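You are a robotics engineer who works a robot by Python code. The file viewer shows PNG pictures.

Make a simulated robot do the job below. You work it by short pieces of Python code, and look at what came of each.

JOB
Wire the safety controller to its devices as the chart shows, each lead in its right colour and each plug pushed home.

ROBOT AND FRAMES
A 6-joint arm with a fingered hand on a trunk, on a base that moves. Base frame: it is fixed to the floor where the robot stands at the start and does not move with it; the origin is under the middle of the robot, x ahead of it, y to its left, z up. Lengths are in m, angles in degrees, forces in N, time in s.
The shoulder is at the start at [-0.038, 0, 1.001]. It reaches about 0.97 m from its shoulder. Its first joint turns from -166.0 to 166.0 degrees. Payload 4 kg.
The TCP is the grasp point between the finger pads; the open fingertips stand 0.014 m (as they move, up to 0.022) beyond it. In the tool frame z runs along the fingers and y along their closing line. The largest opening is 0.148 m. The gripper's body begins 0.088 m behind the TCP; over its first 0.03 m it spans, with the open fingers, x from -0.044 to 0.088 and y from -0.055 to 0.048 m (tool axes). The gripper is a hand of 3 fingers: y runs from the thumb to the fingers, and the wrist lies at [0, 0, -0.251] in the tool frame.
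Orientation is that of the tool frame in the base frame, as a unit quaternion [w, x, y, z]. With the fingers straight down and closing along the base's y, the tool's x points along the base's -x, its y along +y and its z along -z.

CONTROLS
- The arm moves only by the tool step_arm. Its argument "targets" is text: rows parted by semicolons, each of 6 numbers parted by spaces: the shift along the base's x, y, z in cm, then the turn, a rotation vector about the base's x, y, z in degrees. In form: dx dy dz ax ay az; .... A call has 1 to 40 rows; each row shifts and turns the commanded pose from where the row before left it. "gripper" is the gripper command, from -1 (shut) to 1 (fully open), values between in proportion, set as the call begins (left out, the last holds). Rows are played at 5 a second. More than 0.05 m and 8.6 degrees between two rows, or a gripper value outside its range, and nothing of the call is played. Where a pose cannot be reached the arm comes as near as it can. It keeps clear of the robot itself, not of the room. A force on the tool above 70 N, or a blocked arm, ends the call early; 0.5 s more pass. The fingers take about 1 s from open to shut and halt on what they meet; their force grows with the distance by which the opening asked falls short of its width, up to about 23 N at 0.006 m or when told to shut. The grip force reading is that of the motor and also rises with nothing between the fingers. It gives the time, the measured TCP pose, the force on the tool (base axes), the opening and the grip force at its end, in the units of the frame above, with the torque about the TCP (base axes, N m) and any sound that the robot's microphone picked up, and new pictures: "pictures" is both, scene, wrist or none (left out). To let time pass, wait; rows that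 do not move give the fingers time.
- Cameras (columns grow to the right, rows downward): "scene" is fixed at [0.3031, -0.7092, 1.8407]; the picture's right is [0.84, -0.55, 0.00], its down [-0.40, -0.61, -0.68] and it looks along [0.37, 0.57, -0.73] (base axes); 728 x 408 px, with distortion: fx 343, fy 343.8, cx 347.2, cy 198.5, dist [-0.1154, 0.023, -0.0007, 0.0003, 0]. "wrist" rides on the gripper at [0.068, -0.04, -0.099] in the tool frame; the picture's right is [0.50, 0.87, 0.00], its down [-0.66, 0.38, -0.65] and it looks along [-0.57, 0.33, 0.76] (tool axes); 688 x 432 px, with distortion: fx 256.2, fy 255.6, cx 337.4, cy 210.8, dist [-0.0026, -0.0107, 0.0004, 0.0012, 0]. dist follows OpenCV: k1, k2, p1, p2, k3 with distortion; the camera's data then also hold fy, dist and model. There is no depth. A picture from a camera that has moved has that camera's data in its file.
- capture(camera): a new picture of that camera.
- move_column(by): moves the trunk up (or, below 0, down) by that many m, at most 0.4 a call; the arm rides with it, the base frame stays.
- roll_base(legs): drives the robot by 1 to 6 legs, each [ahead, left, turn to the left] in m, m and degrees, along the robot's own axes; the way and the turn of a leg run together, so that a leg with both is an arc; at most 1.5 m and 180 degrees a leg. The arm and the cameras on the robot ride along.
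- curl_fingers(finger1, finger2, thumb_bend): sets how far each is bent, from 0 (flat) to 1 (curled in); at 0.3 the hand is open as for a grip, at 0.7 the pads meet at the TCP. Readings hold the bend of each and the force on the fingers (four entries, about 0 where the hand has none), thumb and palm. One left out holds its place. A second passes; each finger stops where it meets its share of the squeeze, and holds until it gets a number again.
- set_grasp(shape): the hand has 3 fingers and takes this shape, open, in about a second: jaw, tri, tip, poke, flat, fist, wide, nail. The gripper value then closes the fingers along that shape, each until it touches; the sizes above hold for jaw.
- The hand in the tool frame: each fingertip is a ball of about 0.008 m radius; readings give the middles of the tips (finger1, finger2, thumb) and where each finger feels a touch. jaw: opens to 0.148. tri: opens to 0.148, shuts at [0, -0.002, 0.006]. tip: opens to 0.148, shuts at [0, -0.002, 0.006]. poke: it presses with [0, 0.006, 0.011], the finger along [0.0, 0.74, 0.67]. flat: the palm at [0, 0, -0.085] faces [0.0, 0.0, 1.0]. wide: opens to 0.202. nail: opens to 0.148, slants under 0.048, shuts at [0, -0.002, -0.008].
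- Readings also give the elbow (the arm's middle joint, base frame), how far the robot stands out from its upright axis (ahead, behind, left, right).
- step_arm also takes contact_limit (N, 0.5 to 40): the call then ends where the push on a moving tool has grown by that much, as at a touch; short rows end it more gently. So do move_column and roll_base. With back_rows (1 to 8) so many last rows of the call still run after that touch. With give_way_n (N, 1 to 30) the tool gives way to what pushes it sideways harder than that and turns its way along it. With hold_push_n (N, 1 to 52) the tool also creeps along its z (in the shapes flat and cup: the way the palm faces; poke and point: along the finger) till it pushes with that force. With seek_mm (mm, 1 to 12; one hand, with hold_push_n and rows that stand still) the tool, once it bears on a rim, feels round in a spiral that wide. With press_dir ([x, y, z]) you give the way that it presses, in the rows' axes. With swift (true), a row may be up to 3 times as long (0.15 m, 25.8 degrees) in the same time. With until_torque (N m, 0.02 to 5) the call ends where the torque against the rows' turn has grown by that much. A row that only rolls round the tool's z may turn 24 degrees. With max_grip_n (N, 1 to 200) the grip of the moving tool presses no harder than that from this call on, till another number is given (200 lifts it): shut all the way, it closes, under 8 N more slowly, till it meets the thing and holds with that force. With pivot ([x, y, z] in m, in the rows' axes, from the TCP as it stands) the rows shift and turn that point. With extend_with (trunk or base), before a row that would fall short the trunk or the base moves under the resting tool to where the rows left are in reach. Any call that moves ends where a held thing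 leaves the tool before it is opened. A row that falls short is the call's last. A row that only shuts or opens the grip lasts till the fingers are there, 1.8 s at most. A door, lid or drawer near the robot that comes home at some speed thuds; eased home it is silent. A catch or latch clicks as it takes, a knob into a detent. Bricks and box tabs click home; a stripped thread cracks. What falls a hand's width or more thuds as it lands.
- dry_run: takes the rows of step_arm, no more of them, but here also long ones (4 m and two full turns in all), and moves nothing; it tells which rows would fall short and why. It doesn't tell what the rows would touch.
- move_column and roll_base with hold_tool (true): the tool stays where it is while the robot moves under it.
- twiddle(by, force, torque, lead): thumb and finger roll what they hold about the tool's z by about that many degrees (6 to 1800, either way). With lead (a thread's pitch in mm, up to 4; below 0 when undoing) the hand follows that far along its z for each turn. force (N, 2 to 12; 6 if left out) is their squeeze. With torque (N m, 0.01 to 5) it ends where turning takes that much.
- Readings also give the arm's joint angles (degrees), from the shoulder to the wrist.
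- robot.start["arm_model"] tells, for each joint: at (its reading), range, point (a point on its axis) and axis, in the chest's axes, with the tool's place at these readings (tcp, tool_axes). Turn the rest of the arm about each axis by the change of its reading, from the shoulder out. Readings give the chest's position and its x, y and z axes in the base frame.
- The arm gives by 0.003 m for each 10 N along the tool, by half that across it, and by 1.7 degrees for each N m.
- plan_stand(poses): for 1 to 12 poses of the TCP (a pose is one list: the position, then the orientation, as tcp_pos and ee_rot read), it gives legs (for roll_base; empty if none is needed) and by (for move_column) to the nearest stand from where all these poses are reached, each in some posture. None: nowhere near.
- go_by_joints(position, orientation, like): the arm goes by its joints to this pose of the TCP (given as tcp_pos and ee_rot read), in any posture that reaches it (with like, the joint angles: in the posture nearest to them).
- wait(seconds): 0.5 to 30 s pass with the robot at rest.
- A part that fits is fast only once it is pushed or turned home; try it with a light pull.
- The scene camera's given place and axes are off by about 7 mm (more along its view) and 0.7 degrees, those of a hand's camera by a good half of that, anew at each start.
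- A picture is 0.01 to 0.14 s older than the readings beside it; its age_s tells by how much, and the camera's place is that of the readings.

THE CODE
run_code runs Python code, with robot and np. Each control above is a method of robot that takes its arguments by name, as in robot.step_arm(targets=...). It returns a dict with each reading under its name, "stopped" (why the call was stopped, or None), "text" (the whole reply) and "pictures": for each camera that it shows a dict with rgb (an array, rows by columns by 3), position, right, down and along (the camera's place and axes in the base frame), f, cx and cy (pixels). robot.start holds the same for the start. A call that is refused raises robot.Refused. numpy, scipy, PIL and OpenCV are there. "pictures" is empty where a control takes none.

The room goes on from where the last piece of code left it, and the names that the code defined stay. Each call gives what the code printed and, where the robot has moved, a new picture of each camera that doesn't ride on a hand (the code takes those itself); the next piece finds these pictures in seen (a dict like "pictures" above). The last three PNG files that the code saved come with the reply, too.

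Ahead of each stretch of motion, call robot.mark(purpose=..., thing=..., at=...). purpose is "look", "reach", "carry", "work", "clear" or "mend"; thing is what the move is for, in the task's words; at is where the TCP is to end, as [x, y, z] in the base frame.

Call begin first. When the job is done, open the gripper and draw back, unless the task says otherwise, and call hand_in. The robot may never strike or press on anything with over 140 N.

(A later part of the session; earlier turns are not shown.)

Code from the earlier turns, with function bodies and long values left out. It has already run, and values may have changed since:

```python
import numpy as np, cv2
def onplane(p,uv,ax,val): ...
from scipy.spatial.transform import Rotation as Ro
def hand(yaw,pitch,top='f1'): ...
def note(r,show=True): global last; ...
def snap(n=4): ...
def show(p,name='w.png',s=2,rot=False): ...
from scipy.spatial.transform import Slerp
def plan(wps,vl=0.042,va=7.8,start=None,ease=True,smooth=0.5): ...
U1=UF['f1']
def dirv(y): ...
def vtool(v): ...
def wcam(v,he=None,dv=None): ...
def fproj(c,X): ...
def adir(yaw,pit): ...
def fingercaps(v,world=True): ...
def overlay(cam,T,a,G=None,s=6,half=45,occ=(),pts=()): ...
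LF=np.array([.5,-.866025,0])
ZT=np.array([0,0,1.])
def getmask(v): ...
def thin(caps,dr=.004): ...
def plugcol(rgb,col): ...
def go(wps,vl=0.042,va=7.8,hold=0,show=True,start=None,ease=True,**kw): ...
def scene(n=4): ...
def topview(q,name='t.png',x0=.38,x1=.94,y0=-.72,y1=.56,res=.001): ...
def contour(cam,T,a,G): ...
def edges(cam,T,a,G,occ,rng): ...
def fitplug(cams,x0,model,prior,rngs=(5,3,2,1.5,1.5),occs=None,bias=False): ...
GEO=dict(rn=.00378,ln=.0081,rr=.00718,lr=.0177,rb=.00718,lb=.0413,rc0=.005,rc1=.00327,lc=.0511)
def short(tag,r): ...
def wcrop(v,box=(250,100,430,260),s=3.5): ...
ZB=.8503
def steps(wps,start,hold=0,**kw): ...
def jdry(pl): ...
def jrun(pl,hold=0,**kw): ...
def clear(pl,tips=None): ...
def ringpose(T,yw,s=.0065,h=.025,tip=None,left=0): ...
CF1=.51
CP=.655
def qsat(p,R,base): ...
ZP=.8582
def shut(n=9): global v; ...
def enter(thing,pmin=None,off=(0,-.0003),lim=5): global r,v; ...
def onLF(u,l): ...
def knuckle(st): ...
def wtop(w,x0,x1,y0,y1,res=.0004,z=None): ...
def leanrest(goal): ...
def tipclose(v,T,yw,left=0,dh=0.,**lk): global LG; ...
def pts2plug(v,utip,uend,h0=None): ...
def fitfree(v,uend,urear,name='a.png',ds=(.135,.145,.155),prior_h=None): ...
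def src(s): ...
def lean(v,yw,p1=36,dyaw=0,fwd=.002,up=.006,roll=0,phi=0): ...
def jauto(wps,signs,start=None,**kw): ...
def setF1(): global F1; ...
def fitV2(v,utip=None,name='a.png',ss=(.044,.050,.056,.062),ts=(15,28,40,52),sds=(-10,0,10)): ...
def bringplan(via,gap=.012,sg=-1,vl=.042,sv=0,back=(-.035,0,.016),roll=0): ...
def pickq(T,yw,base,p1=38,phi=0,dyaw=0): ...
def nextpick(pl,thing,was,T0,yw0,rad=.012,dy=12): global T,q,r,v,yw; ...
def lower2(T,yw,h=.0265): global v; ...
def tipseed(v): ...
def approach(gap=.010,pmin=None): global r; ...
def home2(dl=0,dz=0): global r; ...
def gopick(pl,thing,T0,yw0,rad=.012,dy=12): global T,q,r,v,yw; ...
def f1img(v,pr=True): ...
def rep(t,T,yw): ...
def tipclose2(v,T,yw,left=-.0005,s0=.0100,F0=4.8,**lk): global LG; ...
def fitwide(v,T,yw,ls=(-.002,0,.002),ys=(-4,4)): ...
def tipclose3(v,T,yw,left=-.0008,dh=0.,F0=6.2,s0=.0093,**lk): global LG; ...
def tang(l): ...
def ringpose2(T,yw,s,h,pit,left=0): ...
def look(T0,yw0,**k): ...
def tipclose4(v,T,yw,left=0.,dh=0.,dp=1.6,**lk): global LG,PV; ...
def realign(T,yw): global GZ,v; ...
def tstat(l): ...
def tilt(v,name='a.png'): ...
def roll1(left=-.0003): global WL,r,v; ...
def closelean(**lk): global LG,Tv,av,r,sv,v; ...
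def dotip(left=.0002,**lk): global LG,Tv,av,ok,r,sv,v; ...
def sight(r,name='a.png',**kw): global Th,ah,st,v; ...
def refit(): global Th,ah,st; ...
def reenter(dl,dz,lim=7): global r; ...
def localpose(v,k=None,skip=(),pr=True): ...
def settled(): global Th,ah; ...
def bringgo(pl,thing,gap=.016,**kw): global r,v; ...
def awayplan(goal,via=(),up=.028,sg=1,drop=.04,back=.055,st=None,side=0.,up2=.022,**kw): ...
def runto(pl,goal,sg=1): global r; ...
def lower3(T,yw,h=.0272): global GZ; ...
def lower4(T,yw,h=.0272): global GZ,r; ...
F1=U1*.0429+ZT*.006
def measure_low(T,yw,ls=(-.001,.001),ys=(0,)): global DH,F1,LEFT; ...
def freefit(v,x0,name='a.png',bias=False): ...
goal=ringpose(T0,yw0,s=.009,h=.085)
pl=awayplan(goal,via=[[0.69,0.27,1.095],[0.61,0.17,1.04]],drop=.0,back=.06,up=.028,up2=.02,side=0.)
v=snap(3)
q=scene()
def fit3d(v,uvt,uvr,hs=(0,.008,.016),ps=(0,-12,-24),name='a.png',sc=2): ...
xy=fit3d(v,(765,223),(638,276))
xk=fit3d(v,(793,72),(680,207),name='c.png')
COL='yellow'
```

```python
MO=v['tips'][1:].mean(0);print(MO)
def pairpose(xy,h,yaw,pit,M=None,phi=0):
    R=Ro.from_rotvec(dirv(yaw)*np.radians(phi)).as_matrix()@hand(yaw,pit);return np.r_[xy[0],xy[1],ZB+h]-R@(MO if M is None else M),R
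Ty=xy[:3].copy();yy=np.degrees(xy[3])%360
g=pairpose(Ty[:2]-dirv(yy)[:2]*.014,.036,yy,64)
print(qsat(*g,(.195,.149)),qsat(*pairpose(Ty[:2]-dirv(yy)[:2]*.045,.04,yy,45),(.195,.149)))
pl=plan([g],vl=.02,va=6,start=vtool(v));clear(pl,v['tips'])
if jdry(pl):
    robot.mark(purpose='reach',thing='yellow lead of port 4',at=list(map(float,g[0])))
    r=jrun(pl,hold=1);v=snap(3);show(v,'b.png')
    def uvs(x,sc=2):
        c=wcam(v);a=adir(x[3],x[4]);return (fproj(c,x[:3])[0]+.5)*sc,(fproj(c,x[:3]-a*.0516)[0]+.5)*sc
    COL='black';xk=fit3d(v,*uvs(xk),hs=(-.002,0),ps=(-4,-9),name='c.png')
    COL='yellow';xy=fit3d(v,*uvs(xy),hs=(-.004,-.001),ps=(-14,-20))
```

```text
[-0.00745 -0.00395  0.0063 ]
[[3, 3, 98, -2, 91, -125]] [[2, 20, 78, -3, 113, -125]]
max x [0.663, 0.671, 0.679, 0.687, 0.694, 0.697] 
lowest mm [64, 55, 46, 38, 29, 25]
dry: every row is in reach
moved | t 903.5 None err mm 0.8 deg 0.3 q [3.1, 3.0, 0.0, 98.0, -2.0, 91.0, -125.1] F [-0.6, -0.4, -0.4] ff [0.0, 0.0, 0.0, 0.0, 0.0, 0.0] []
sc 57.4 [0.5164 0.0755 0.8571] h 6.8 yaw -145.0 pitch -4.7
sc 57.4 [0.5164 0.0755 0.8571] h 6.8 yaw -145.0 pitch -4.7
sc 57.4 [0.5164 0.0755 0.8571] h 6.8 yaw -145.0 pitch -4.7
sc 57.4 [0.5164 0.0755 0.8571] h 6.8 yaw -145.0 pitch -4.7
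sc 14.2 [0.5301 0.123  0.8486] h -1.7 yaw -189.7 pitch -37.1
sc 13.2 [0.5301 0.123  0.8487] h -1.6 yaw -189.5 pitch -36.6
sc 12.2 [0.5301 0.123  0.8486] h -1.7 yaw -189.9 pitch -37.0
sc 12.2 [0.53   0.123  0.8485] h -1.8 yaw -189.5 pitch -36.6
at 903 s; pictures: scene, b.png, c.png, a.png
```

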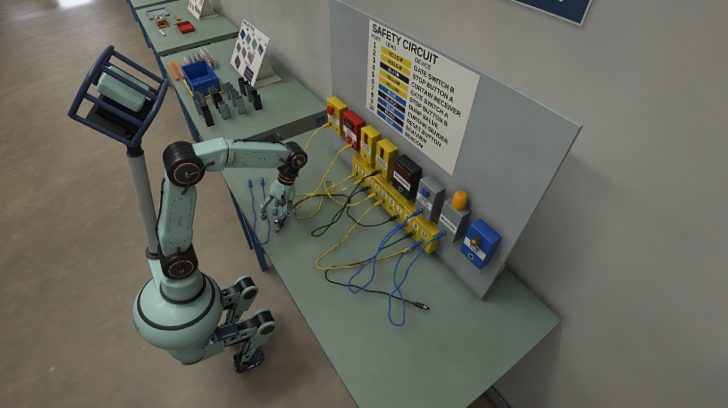

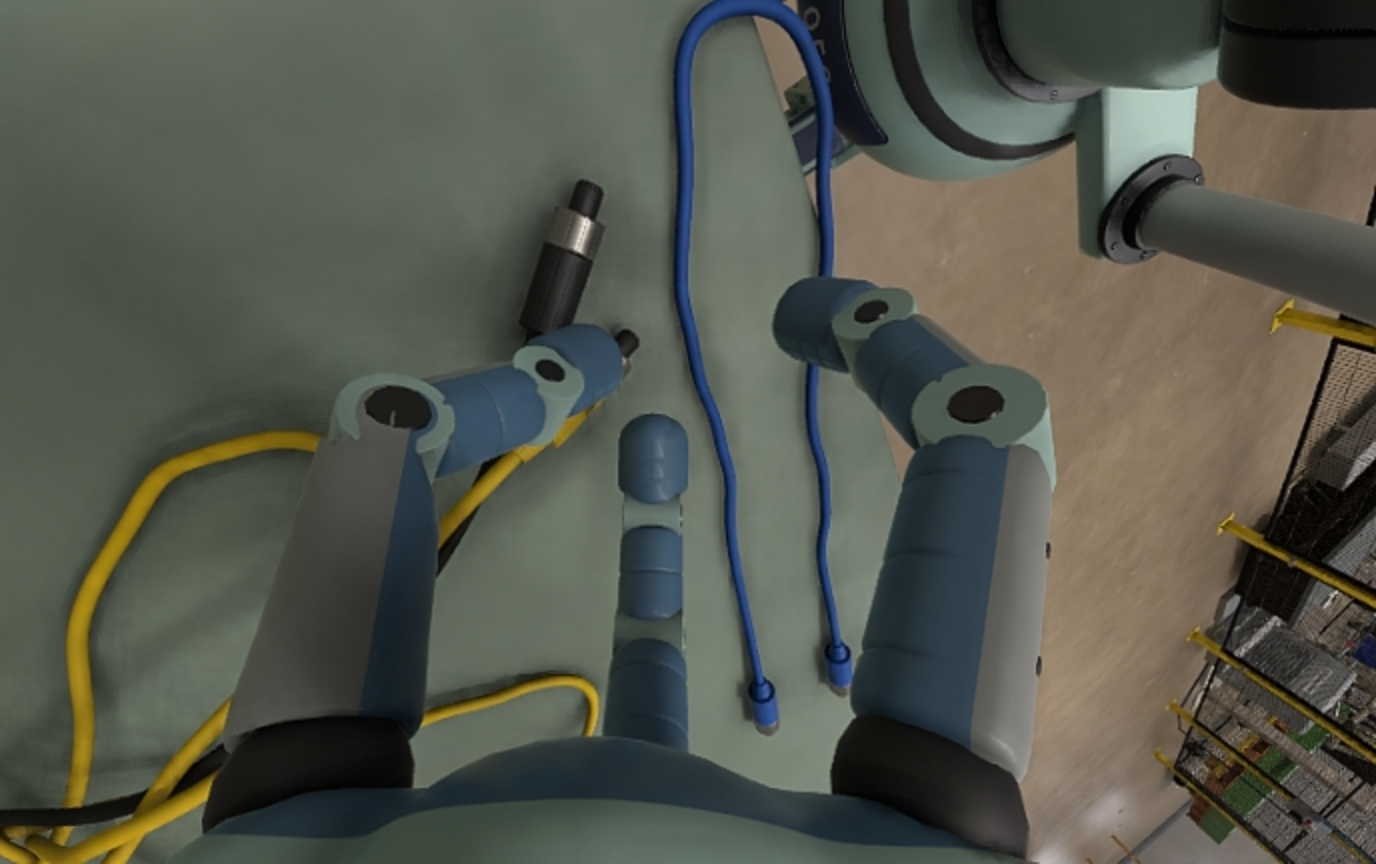

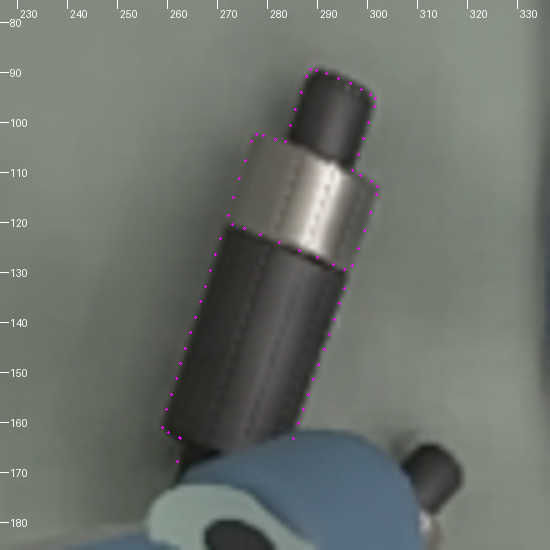

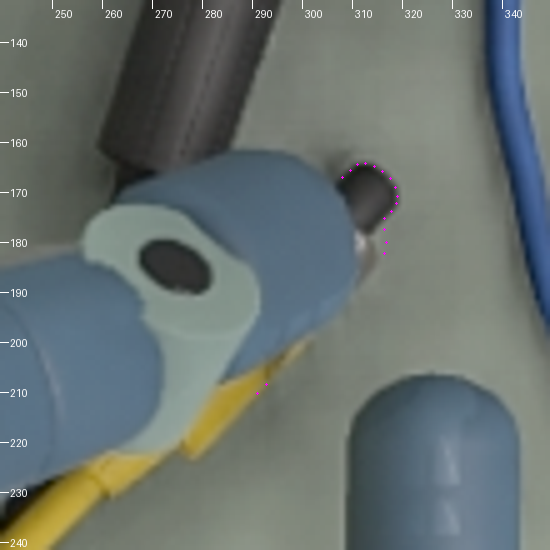

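```python
Ty=np.array([.5298,.1201,ZB+.005]);c=wcam(v)
print(fproj(c,Ty),fproj(c,Ty-adir(np.radians(yy),np.radians(-18.4))*.0516))
def py(s,h,l=-.001,pit=62): return pairpose(Ty[:2]-dirv(yy)[:2]*s+dirv(yy+90)[:2]*l,h,yy,pit)
W=[py(.010,.029,pit=63.5),py(.007,.020,pit=63),py(.008,.0135),py(.015,.012),py(.024,.0115),py(.033,.011),py(.041,.0108),py(.046,.0105)]
pl=(W,vtool(v));clear(pl,v['tips'])
if jdry(pl):
    robot.mark(purpose='reach',thing='yellow lead of port 4',at=list(map(float,W[-1][0])))
    r=steps(W,vtool(v),hold=1);short('wedge',r);print(r['touch'])
    v=snap(3);show(v,'b.png');wcrop(v,(240,90,420,260),5).save('a.png')
```

```text
[[315.27976578 168.59185889]] [[258.48627054 227.17525307]]
max x [0.697, 0.696, 0.701, 0.708, 0.717, 0.726, 0.734, 0.739] 
lowest mm [18, 9, 2, 1, 0, 0, 0, -1]
dry: every row is in reach
wedge | t 905.6 stop False F [-0.6, -0.1, 0.3] ff [0.1, 0.1, 0.0, 0.0, 0.3, 0.0] []
Traceback (most recent call last):
  File "code397", line 8, in <module>
    r=steps(W,vtool(v),hold=1);short('wedge',r);print(r['touch'])
                                                      ~^^^^^^^^^
KeyError: 'touch'
at 906 s; pictures: scene
```

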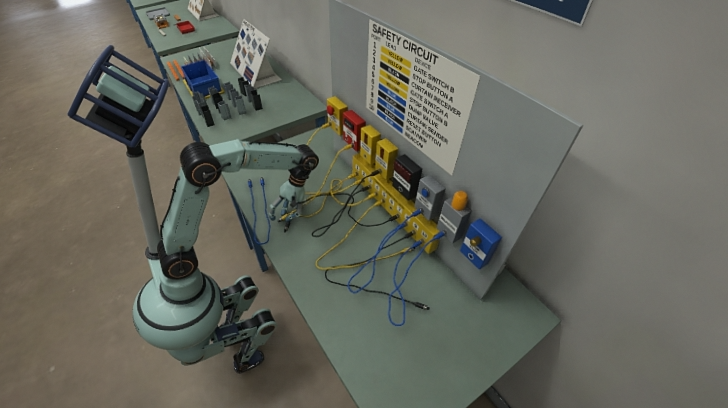

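```python
v=snap(3);show(v,'b.png');wcrop(v,(240,90,420,260),5).save('a.png')
```

```text
at 906 s; pictures: b.png, a.png
```

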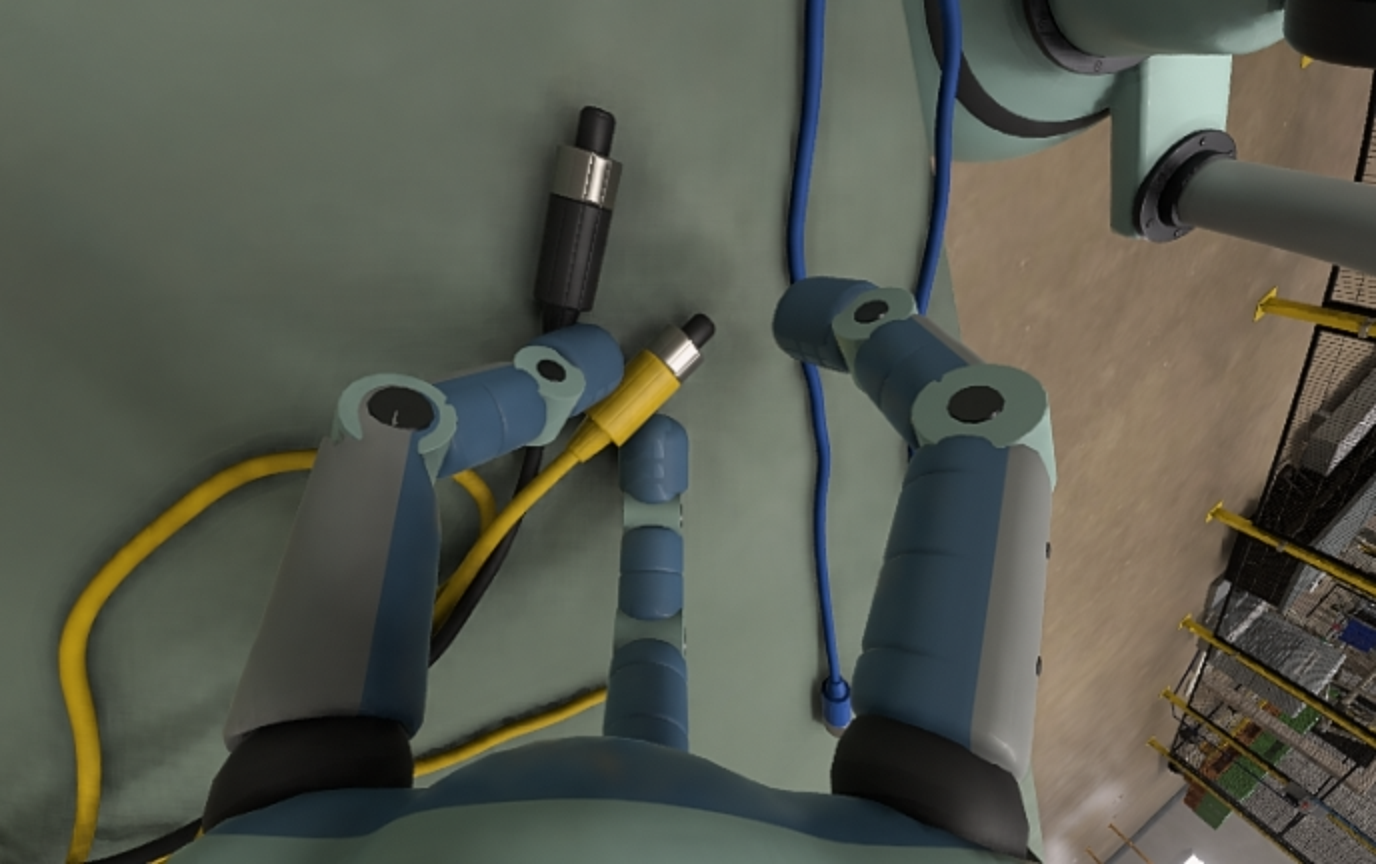

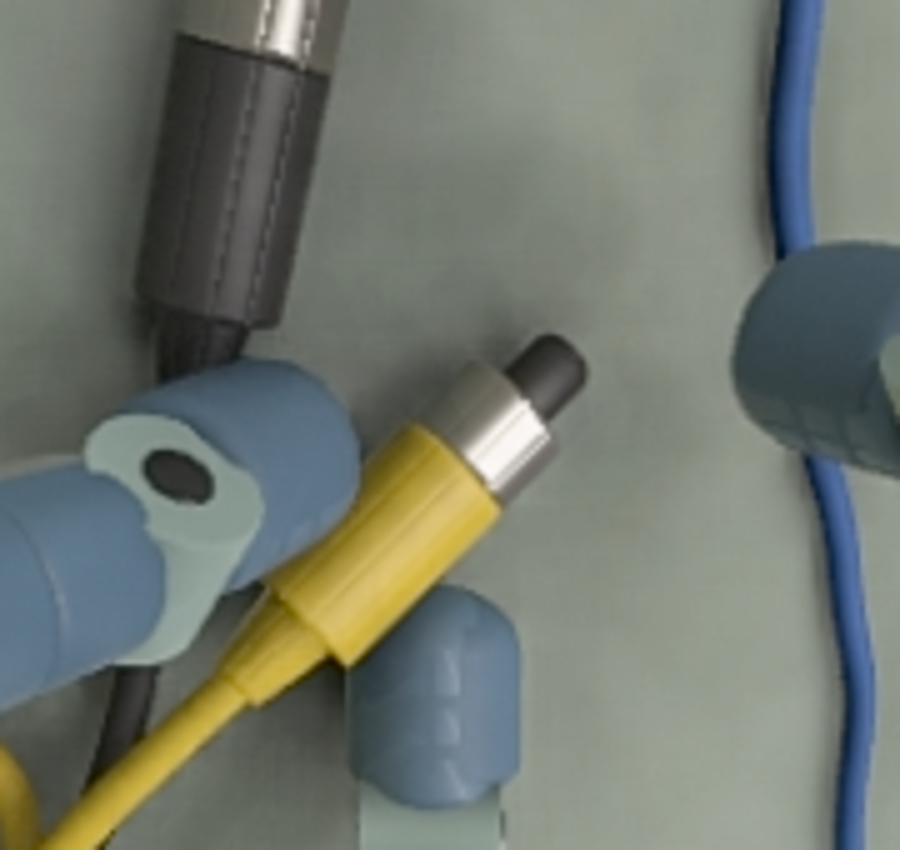

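```python
COL='yellow';xy=fit3d(v,(708,321),(577,455),hs=(-.004,0,.004),ps=(-8,-18,-26))
def pairrel(v,x):
    pp,RR=vtool(v);a=adir(x[3],x[4]);l=np.cross([0,0,1.],a);l/=np.linalg.norm(l);u=np.cross(a,l)
    for n_,t in zip(('f1','f2','th'),pp+v['tips']@RR.T):
        d=t-x[:3];print(n_,'s %.1f left %.1f up %.1f  h %.1f'%(-d@a*1e3,d@l*1e3,d@u*1e3,(t[2]-ZB)*1e3))
pairrel(v,xy)
COL='black';xk=fit3d(v,(597,110),(558,338),hs=(-.002,0),ps=(0,-6),name='c.png');COL='yellow'
```

```text
sc 50.8 [0.543  0.119  0.8559] h 5.6 yaw -175.3 pitch -7.1
sc 50.8 [0.543  0.119  0.8559] h 5.6 yaw 184.7 pitch -7.1
sc 50.5 [0.543 0.119 0.856] h 5.7 yaw -175.4 pitch -7.1
sc 50.5 [0.543 0.119 0.856] h 5.7 yaw 184.6 pitch -7.2
f1 s -10.2 left -2.0 up 30.9  h 35.1
f2 s 32.5 left -15.6 up 0.5  h 10.1
th s 32.0 left 14.4 up 0.0  h 9.6
sc 60.8 [0.5419 0.061  0.8575] h 7.2 yaw -136.5 pitch 1.2
sc 60.8 [0.5419 0.061  0.8575] h 7.2 yaw -136.5 pitch 1.2
sc 60.8 [0.5419 0.061  0.8575] h 7.2 yaw -136.5 pitch 1.2
sc 60.8 [0.5419 0.061  0.8575] h 7.2 yaw -136.5 pitch 1.2
at 906 s; pictures: a.png, c.png
```

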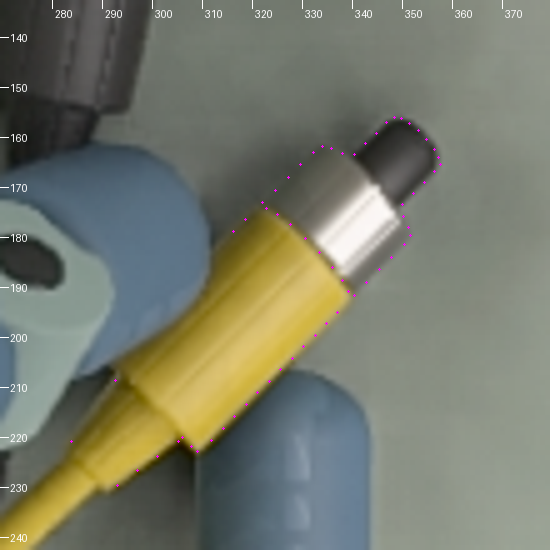

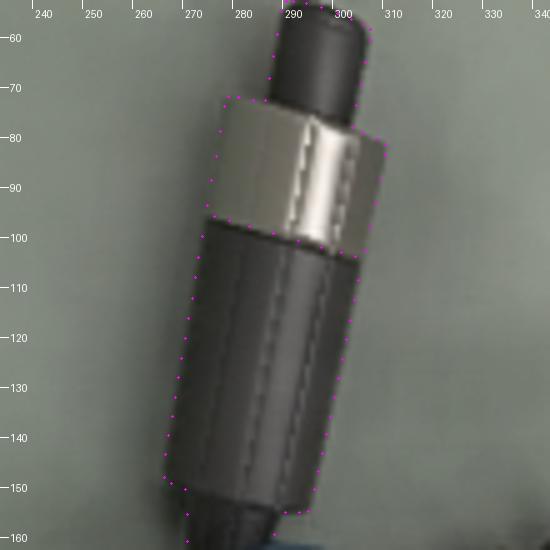

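```python
p,R=vtool(v);Mw=p+R@MO
tgt=pairpose(Mw[:2]+[-.010,.031],.0108,180.5,62)
robot.mark(purpose='carry',thing='yellow lead of port 4',at=list(map(float,tgt[0])))
r=note(robot.curl_fingers(finger2=.685,thumb_bend=.685),False);print(r['finger forces'],r['fingertips'])
if min(r['finger forces'][1],r['finger forces'][4])>.4:
    W=[pairpose(Mw[:2]+np.array([-.010,.031])*f,h,yy+(180.5-yy)*f,62) for f,h in((.08,.0135),(.35,.016),(.68,.016),(.93,.013),(1,.0108))]
    r=steps(W,(p,R),hold=0);short('shift',r)
    r=note(robot.curl_fingers(finger2=CP,thumb_bend=CP),False)
v=snap(3);show(v,'b.png')
```

```text
[0.0, 9.1, 0.0, 0.0, 7.6, 0.0] [[0.0383, 0.0216, 0.0056], [-0.0133, 0.0093, 0.0081], [-0.0011, -0.0108, 0.0053]]
shift | t 908.3 stop False F [1.6, 0.8, 2.2] ff [0.1, 6.1, 0.0, 0.1, 7.4, 0.1] []
   kink f2 15 thumb 38 mean 26 tips [[0.0383, 0.0216, 0.0056], [-0.0148, 0.0078, 0.0071], [0.0, -0.013, 0.006]] open 0.0363 grip 7.1
at 910 s; pictures: scene, b.png
```

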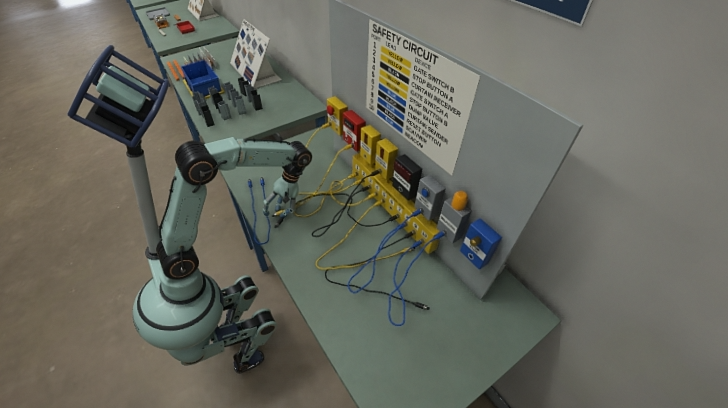

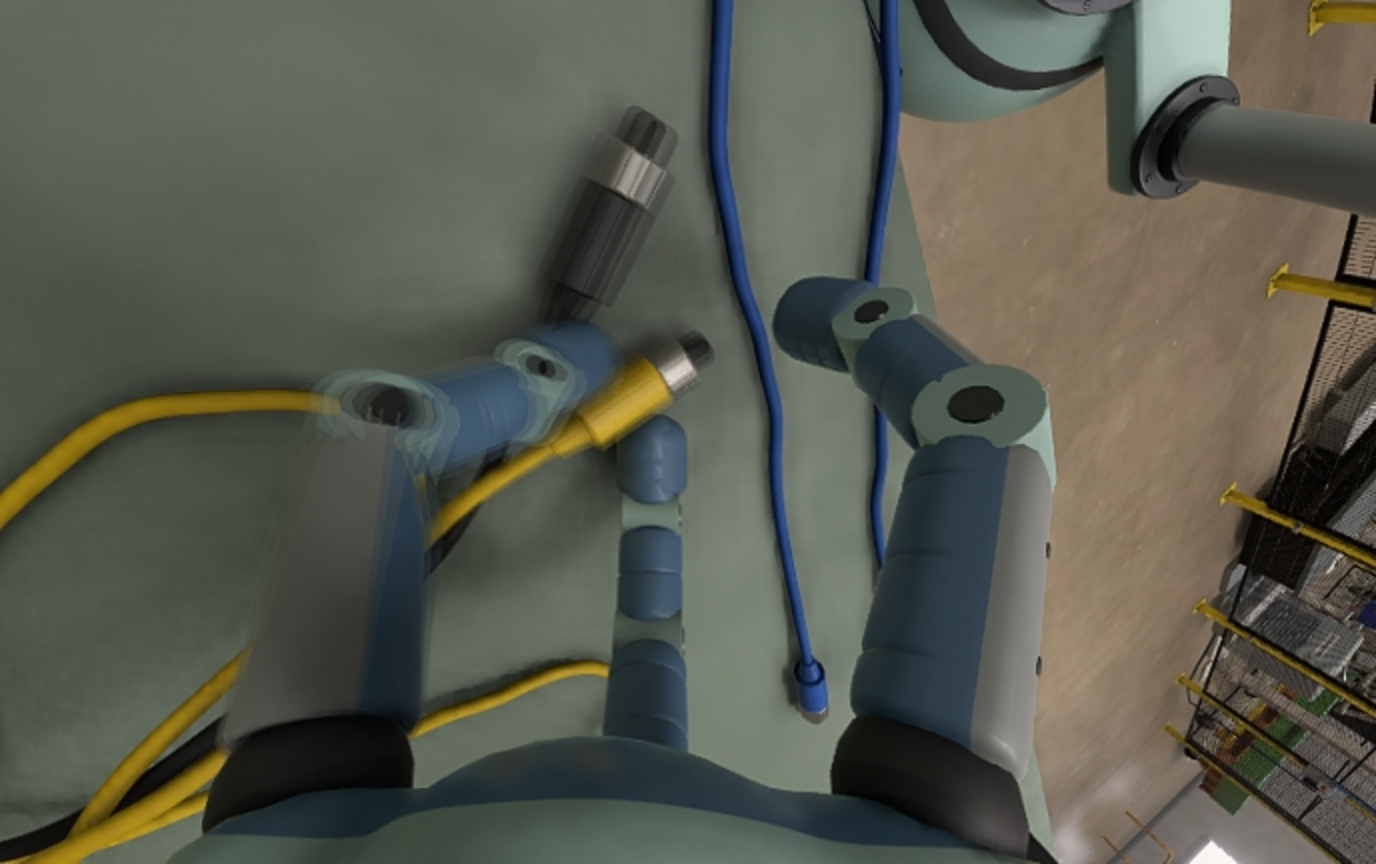

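```python
v=snap(1);v=snap(3);show(v,'b.png');print(v['tips'])
COL='yellow';xy=fit3d(v,(706,342),(555,450),hs=(-.004,0,.004),ps=(0,-8,-18));pairrel(v,xy)
COL='black';xk=fit3d(v,(650,115),(560,325),hs=(-.002,0),ps=(0,-6),name='c.png');COL='yellow'
```

```text
[[ 0.0383  0.0216  0.0056]
 [-0.0148  0.0089  0.006 ]
 [ 0.0004 -0.0163  0.0065]]
sc 46.0 [0.5356 0.1586 0.8544] h 4.1 yaw 170.6 pitch -7.5
sc 46.0 [0.5356 0.1586 0.8544] h 4.1 yaw 170.6 pitch -7.4
sc 46.0 [0.5356 0.1586 0.8544] h 4.1 yaw 170.6 pitch -7.4
sc 45.9 [0.5356 0.1586 0.8545] h 4.2 yaw 170.6 pitch -7.4
f1 s -11.7 left 8.5 up 33.6  h 36.0
f2 s 27.5 left -14.7 up 3.4  h 11.1
th s 31.7 left 14.4 up 2.7  h 11.0
sc 66.9 [0.5198 0.1013 0.8576] h 7.3 yaw -151.3 pitch 0.1
sc 66.9 [0.5198 0.1013 0.8576] h 7.3 yaw -151.3 pitch 0.1
sc 66.9 [0.5198 0.1013 0.8576] h 7.3 yaw -151.3 pitch 0.1
sc 66.9 [0.5198 0.1013 0.8576] h 7.3 yaw -151.3 pitch 0.1
at 911 s; pictures: b.png, a.png, c.png
```

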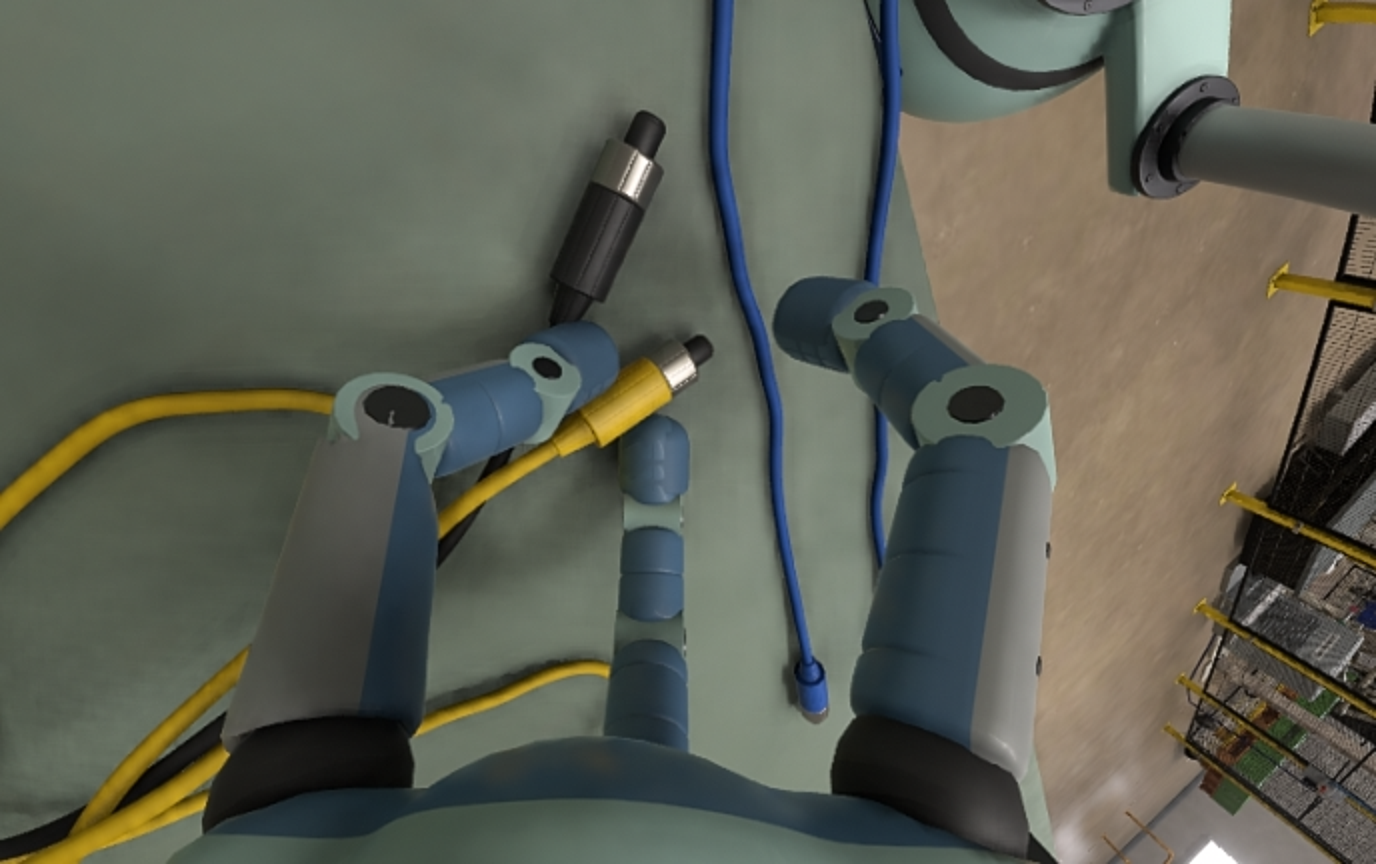

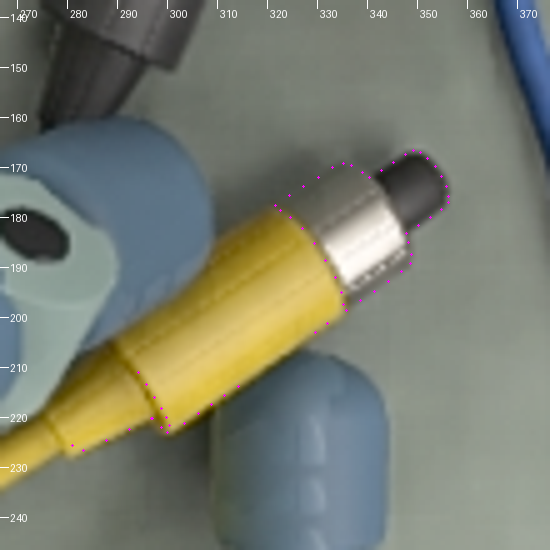

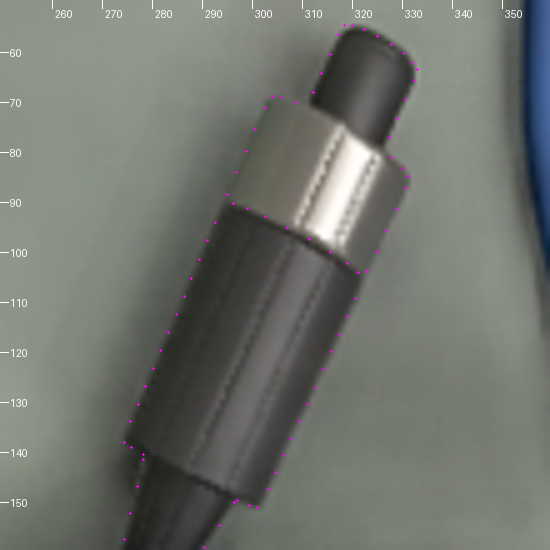

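```python
COL='black';T0=np.r_[xk[:2],ZP];yw0=np.degrees(xk[3])%360;print(pickq(T0,yw0,(.195,.149),40,0),pickq(T0,yw0,(.195,.149),38,-10)[1],pickq(T0,yw0,(.195,.149),38,10)[1])
p,R=vtool(v);goal=ringpose(T0,yw0,s=.009,h=.036)
Rm=Slerp([0,1],Ro.from_matrix([R,goal[1]]))
pl=plan([(p+[0,0,.016],Rm(.12).as_matrix()),((p+goal[0])/2+[0,0,.016],Rm(.55).as_matrix()),goal],vl=.014,va=7,start=(p,R));clear(pl,v['tips'])
if jdry(pl):
    robot.mark(purpose='reach',thing='black lead of port 7',at=list(map(float,goal[0])))
    r=jrun(pl,hold=1);setF1();v=snap(3);show(v,'b.png')
    T,yw=fitwide(v,T0,yw0,ls=(-.004,0,.004),ys=(-5,5))
```

```text
([[2, -6, 111, -3, 67, -149]], [[-8, 20, 86, -18, 108, -138], [-8, 20, 86, 162, -108, 42]]) [[-5, 23, 82, -14, 112, -147]] [[-11, 20, 87, -23, 108, -129], [-11, 20, 87, 157, -108, 51]]
max x [0.723, 0.714, 0.699, 0.684, 0.668, 0.651, 0.643] 
lowest mm [7, 15, 21, 23, 22, 20, 18]
dry: every row is in reach
moved | t 912.4 None err mm 1.0 deg 0.2 q [1.2, -5.6, 0.0, 107.1, -3.5, 70.8, -148.9] F [0.7, -0.5, 0.1] ff [0.0, 0.0, 0.1, 0.0, 0.1, 0.0] []
plug tip [0.5197 0.1079] yaw 209.8 56 51 sc [46, 35, 33, 31, 30, 30]
plug tip [0.5196 0.1079] yaw 209.7 55 51 sc [46, 46, 46, 45, 34]
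at 912 s; pictures: scene, b.png, a.png
```

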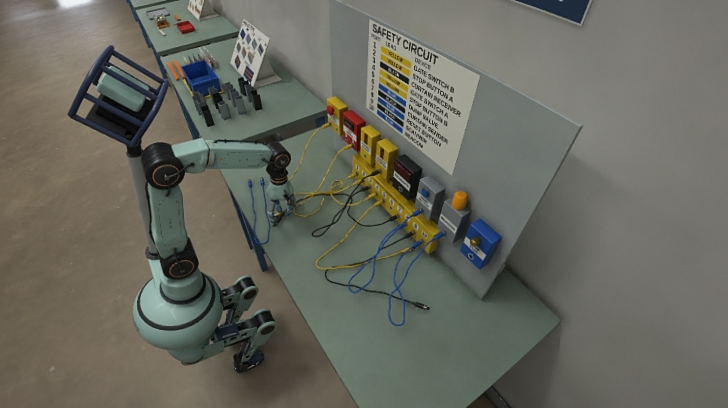

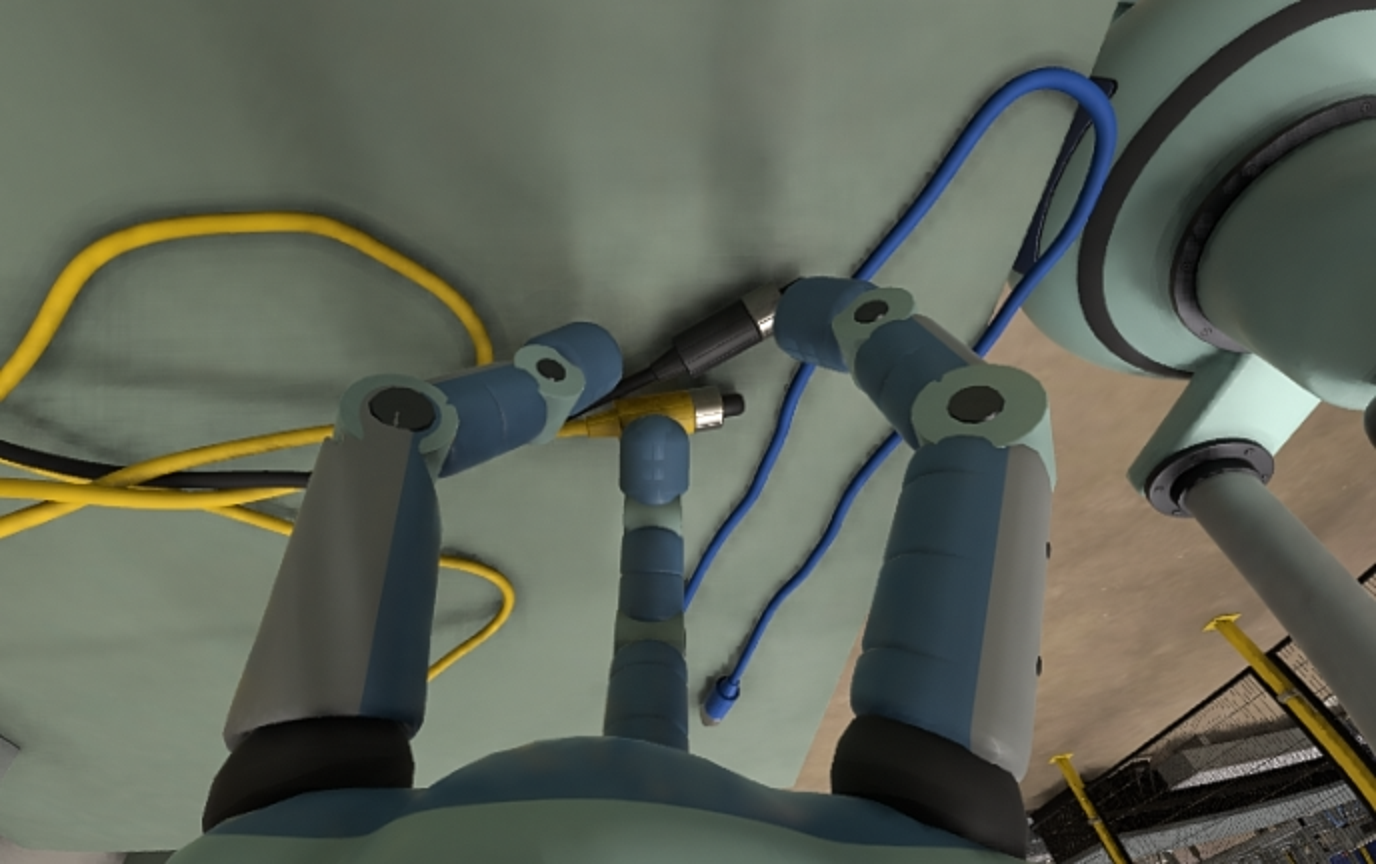

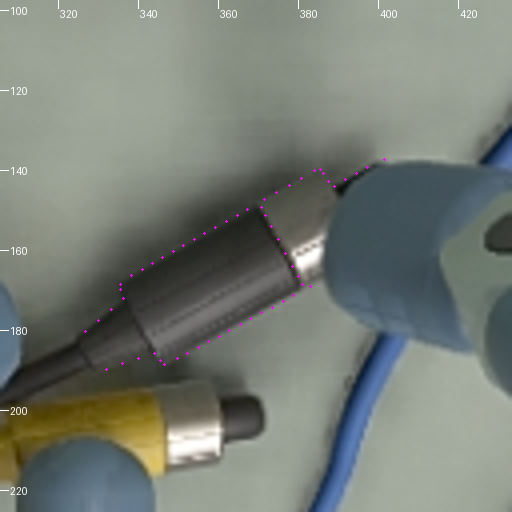

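```python
COL='yellow';xy=fit3d(v,(743,404),(585,428),hs=(-.004,0),ps=(0,-8,-16));pairrel(v,xy)
COL='black';xk=fit3d(v,(810,285),(650,375),hs=(-.002,0),ps=(0,-6),name='c.png');pairrel(v,xk)
for s_,h_ in((.0096,.0272),(.0093,.02),(.0036,.017)):
    g=ringpose(T,yw,s=s_,h=h_);print(s_,h_);pairrel(dict(v,**{}) ,xy) if False else None
    a=adir(xy[3],xy[4]);l=np.cross([0,0,1.],a);l/=np.linalg.norm(l);u=np.cross(a,l)
    for n_,t in zip(('f2','th'),g[0]+v['tips'][1:]@g[1].T):
        d=t-xy[:3];print(' ',n_,'s %.1f left %.1f up %.1f  h %.1f'%(-d@a*1e3,d@l*1e3,d@u*1e3,(t[2]-ZB)*1e3))
```

```text
sc 55.8 [0.5367 0.1505 0.8547] h 4.4 yaw -182.2 pitch -10.5
sc 54.8 [0.5366 0.1505 0.8546] h 4.3 yaw 178.1 pitch -10.4
sc 54.7 [0.5366 0.1505 0.8546] h 4.3 yaw 178.1 pitch -10.3
sc 54.7 [0.5366 0.1505 0.8546] h 4.3 yaw 178.0 pitch -10.4
f1 s 0.2 left 46.3 up 31.9  h 35.8
f2 s 34.7 left 6.1 up 18.6  h 29.0
th s 50.8 left 32.2 up 15.4  h 28.8
sc 51.0 [0.519  0.1102 0.854 ] h 3.7 yaw -152.5 pitch -4.3
sc 50.7 [0.519  0.11   0.8543] h 4.0 yaw -152.3 pitch -4.0
sc 50.6 [0.519  0.11   0.8543] h 4.0 yaw -152.3 pitch -4.0
sc 50.6 [0.519  0.11   0.8543] h 4.0 yaw -152.3 pitch -4.0
f1 s 8.9 left 9.9 up 31.5  h 35.8
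f2 s 59.7 left -7.0 up 20.9  h 29.0
th s 61.0 left 23.7 up 20.6  h 28.8
0.0096 0.0272
  f2 s 31.4 left -2.2 up 10.9  h 20.8
  th s 47.8 left 23.7 up 7.7  h 20.7
0.0093 0.02
  f2 s 29.8 left -2.0 up 3.9  h 13.6
  th s 46.2 left 23.8 up 0.6  h 13.5
0.0036 0.017
  f2 s 24.5 left 1.0 up 1.8  h 10.6
  th s 40.9 left 26.8 up -1.4  h 10.5
at 912 s; pictures: a.png, c.png
```

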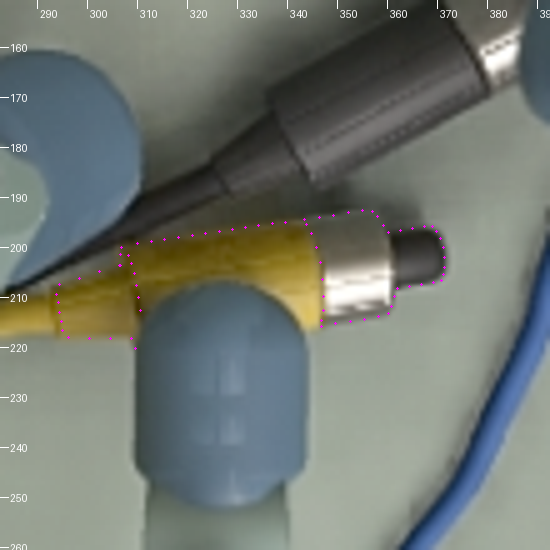

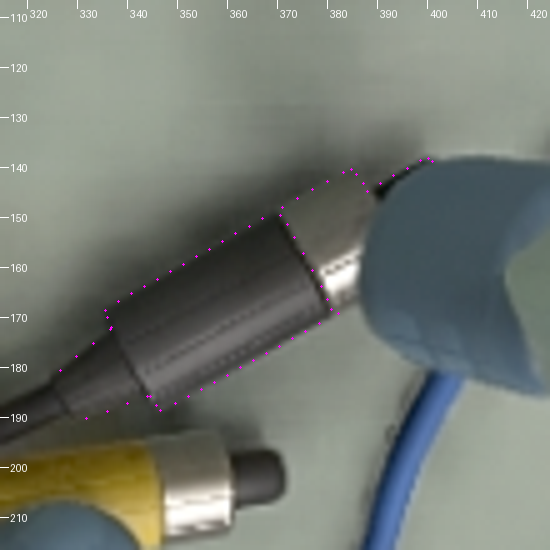

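```python
COL='black';Tk=np.array([.5193,.109,ZP]);yk=208.7;MO=v['tips'][1:].mean(0)
def pk(s,h,l=0.,pit=74): return pairpose(Tk[:2]-dirv(yk)[:2]*s+dirv(yk+90)[:2]*l,h,yk,pit)
W=[pk(.050,.030,.004,81),pk(.034,.028,.001,78),pk(.025,.021,0,75),pk(.024,.0135),pk(.031,.0122),pk(.040,.012),pk(.049,.012),pk(.056,.012),pk(.059,.012)]
pl=(W,vtool(v));clear(pl,v['tips']);print([round((w[0]+w[1]@F1)[2]-ZB,4) for w in W])
if jdry(pl):
    robot.mark(purpose='reach',thing='black lead of port 7',at=list(map(float,W[-1][0])))
    r=steps(W,vtool(v),hold=1);short('wedge',r)
    v=snap(3);show(v,'b.png');wcrop(v,(260,90,440,260),5).save('a.png')
```

```text
max x [0.643, 0.639, 0.642, 0.645, 0.651, 0.659, 0.667, 0.673, 0.676] 
lowest mm [19, 17, 10, 3, 1, 1, 1, 1, 1]
[np.float64(0.0383), np.float64(0.039), np.float64(0.0347), np.float64(0.028), np.float64(0.0267), np.float64(0.0265), np.float64(0.0265), np.float64(0.0265), np.float64(0.0265)]
dry: every row is in reach
wedge | t 914.8 stop False F [-0.1, 1.1, 0.5] ff [0.1, 0.1, 0.0, 0.0, 0.0, 0.0] []
at 915 s; pictures: scene, b.png, a.png
```

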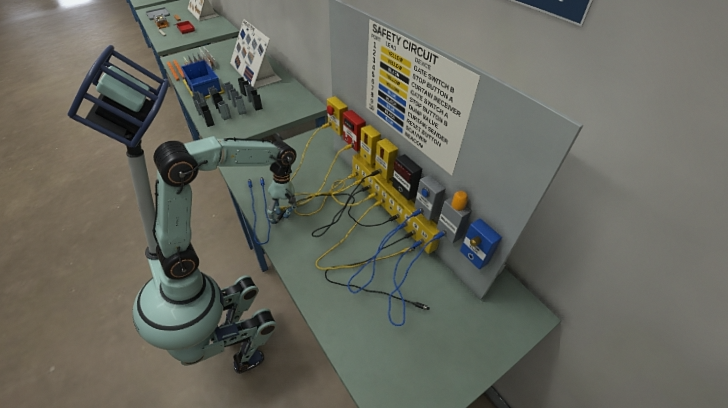

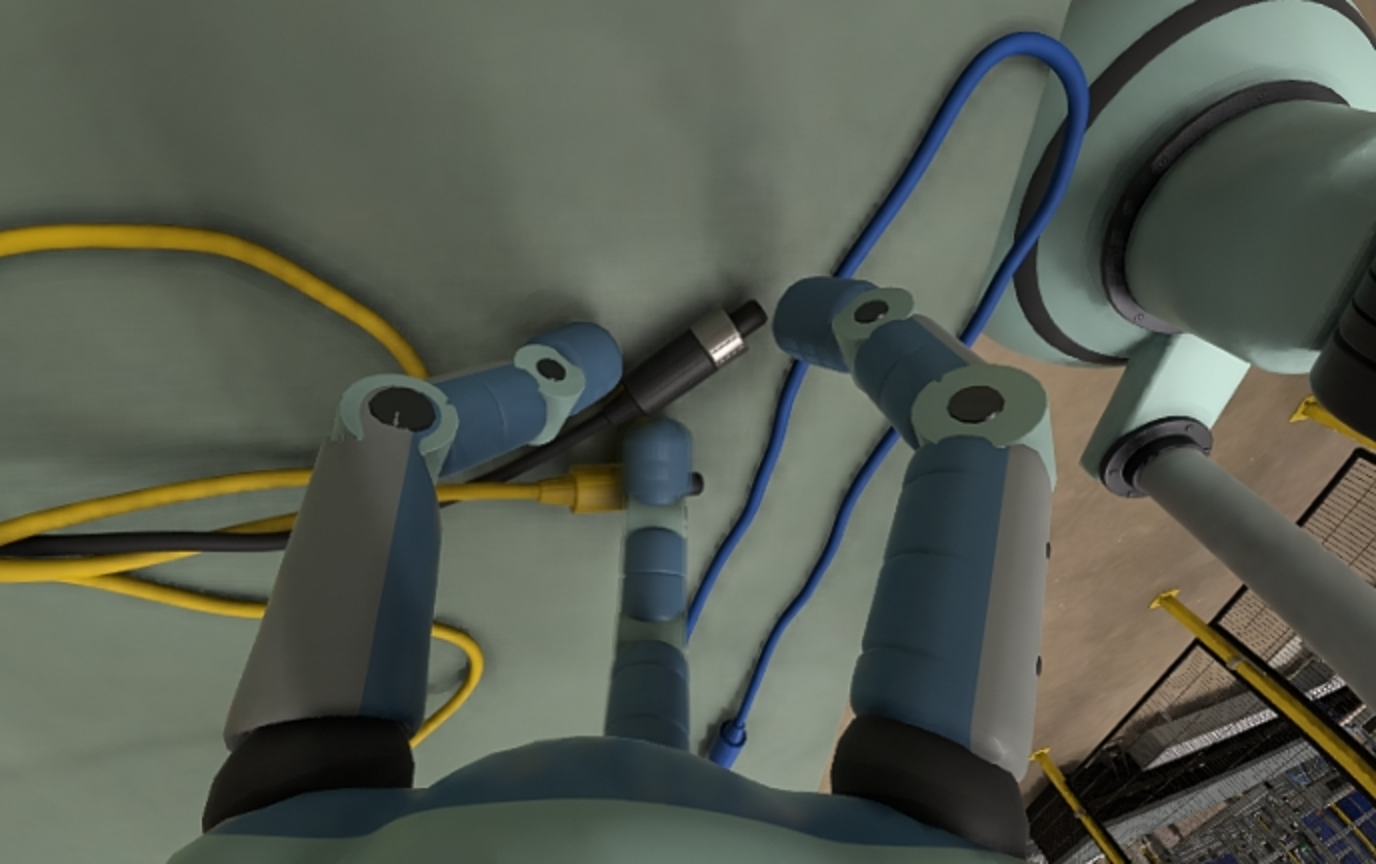

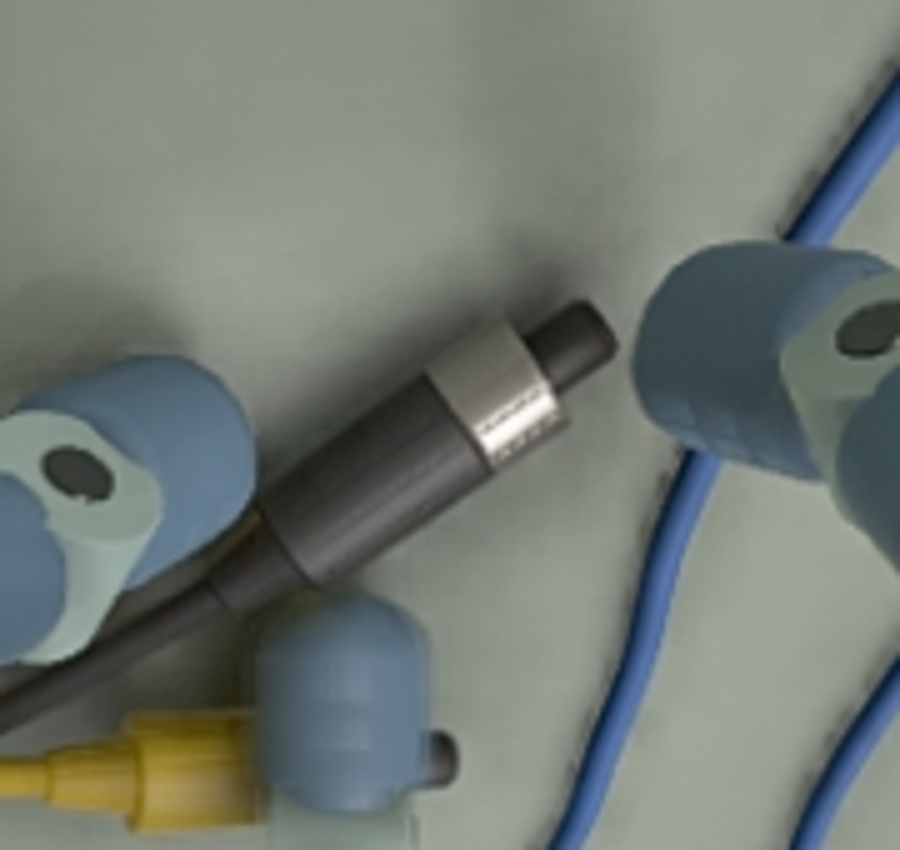

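```python
v=snap(3);COL='black';xk=fit3d(v,(760,308),(608,418),hs=(-.003,0),ps=(0,-6));pairrel(v,xk)
COL='yellow';xy=fit3d(v,(703,484),(540,490),hs=(-.003,0),ps=(0,-8,-16),name='c.png');pairrel(v,xy);COL='black'
```

```text
sc 56.5 [0.5334 0.1158 0.8572] h 6.9 yaw -145.6 pitch 2.1
sc 56.5 [0.5334 0.1158 0.8572] h 6.9 yaw -145.5 pitch 2.2
sc 56.4 [0.5334 0.1157 0.8573] h 7.0 yaw -145.5 pitch 2.2
sc 56.4 [0.5334 0.1158 0.8572] h 6.9 yaw -145.5 pitch 2.1
f1 s -7.5 left -2.4 up 20.7  h 27.9
f2 s 44.2 left -14.7 up 9.4  h 14.7
th s 42.0 left 17.8 up 7.7  h 13.0
sc 42.1 [0.5495 0.1774 0.8571] h 6.8 yaw 165.8 pitch -4.1
sc 42.1 [0.5495 0.1774 0.8571] h 6.8 yaw 165.8 pitch -4.1
sc 41.6 [0.5495 0.1772 0.8572] h 6.9 yaw 165.6 pitch -4.5
sc 25.8 [0.5488 0.1812 0.8528] h 2.5 yaw 158.6 pitch -12.4
f1 s -5.3 left 67.1 up 21.4  h 27.9
f2 s 18.3 left 20.6 up 6.5  h 14.7
th s 41.1 left 43.7 up 3.2  h 13.0
at 918 s; pictures: a.png, c.png
```

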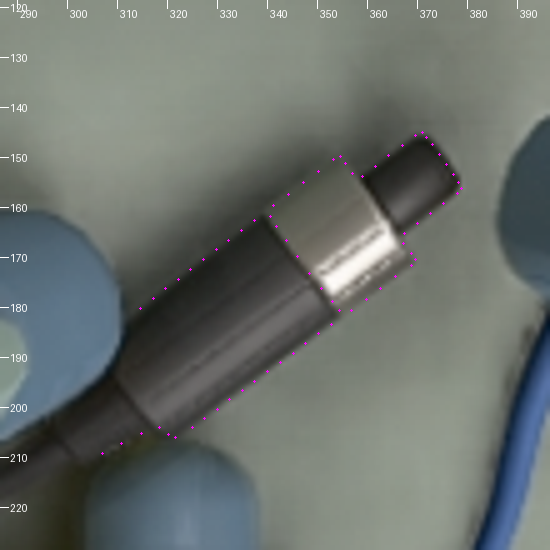

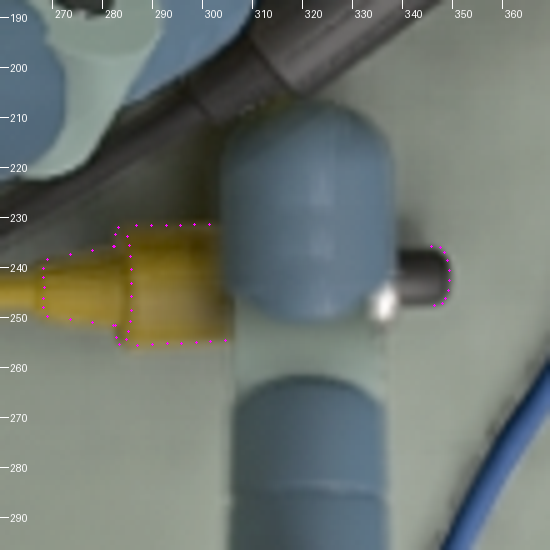

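```python
COL='black';T=np.r_[xk[:2],ZP];yw=np.degrees(xk[3])%360;F1=U1*.0429+ZT*.006
g=ringpose2(T,yw,.0096,.0272,79,-.0005);GZ=g[0][2];p,R=vtool(v)
robot.mark(purpose='reach',thing='black lead of port 7',at=list(map(float,g[0])))
r=go([g],vl=.007,va=3,start=(p,R),hold=1,show=False)
T,yw=measure_low(T,yw,ls=(-.003,0,.003),ys=(-4,4))
```

```text
plug tip [0.5309 0.121 ] yaw 204.8 21 17 sc [15, 15, 15, 15, 14, 14]
plug tip [0.5328 0.1228] yaw 202.8 19 18 sc [16, 15, 14, 14, 13]
f1 s 6.6 left 4.9 up 20.7
f2 s 54.1 left -19.7 up 10.5
th s 60.3 left 9.3 up 9.7
tip [0.5285 0.1337 0.8392] yaw 202.7 pitch 0.0 22 21 bias [0.04]
f1 from picture r 45.2 left 1.2 (reading 44.0 0.4) score 3.4
z offset 0.5 fitz -19.0 -> dh -1.0 F1 43.9
-> DH -1.4 LEFT -1.2
at 920 s; pictures: scene, a.png, b.png
```

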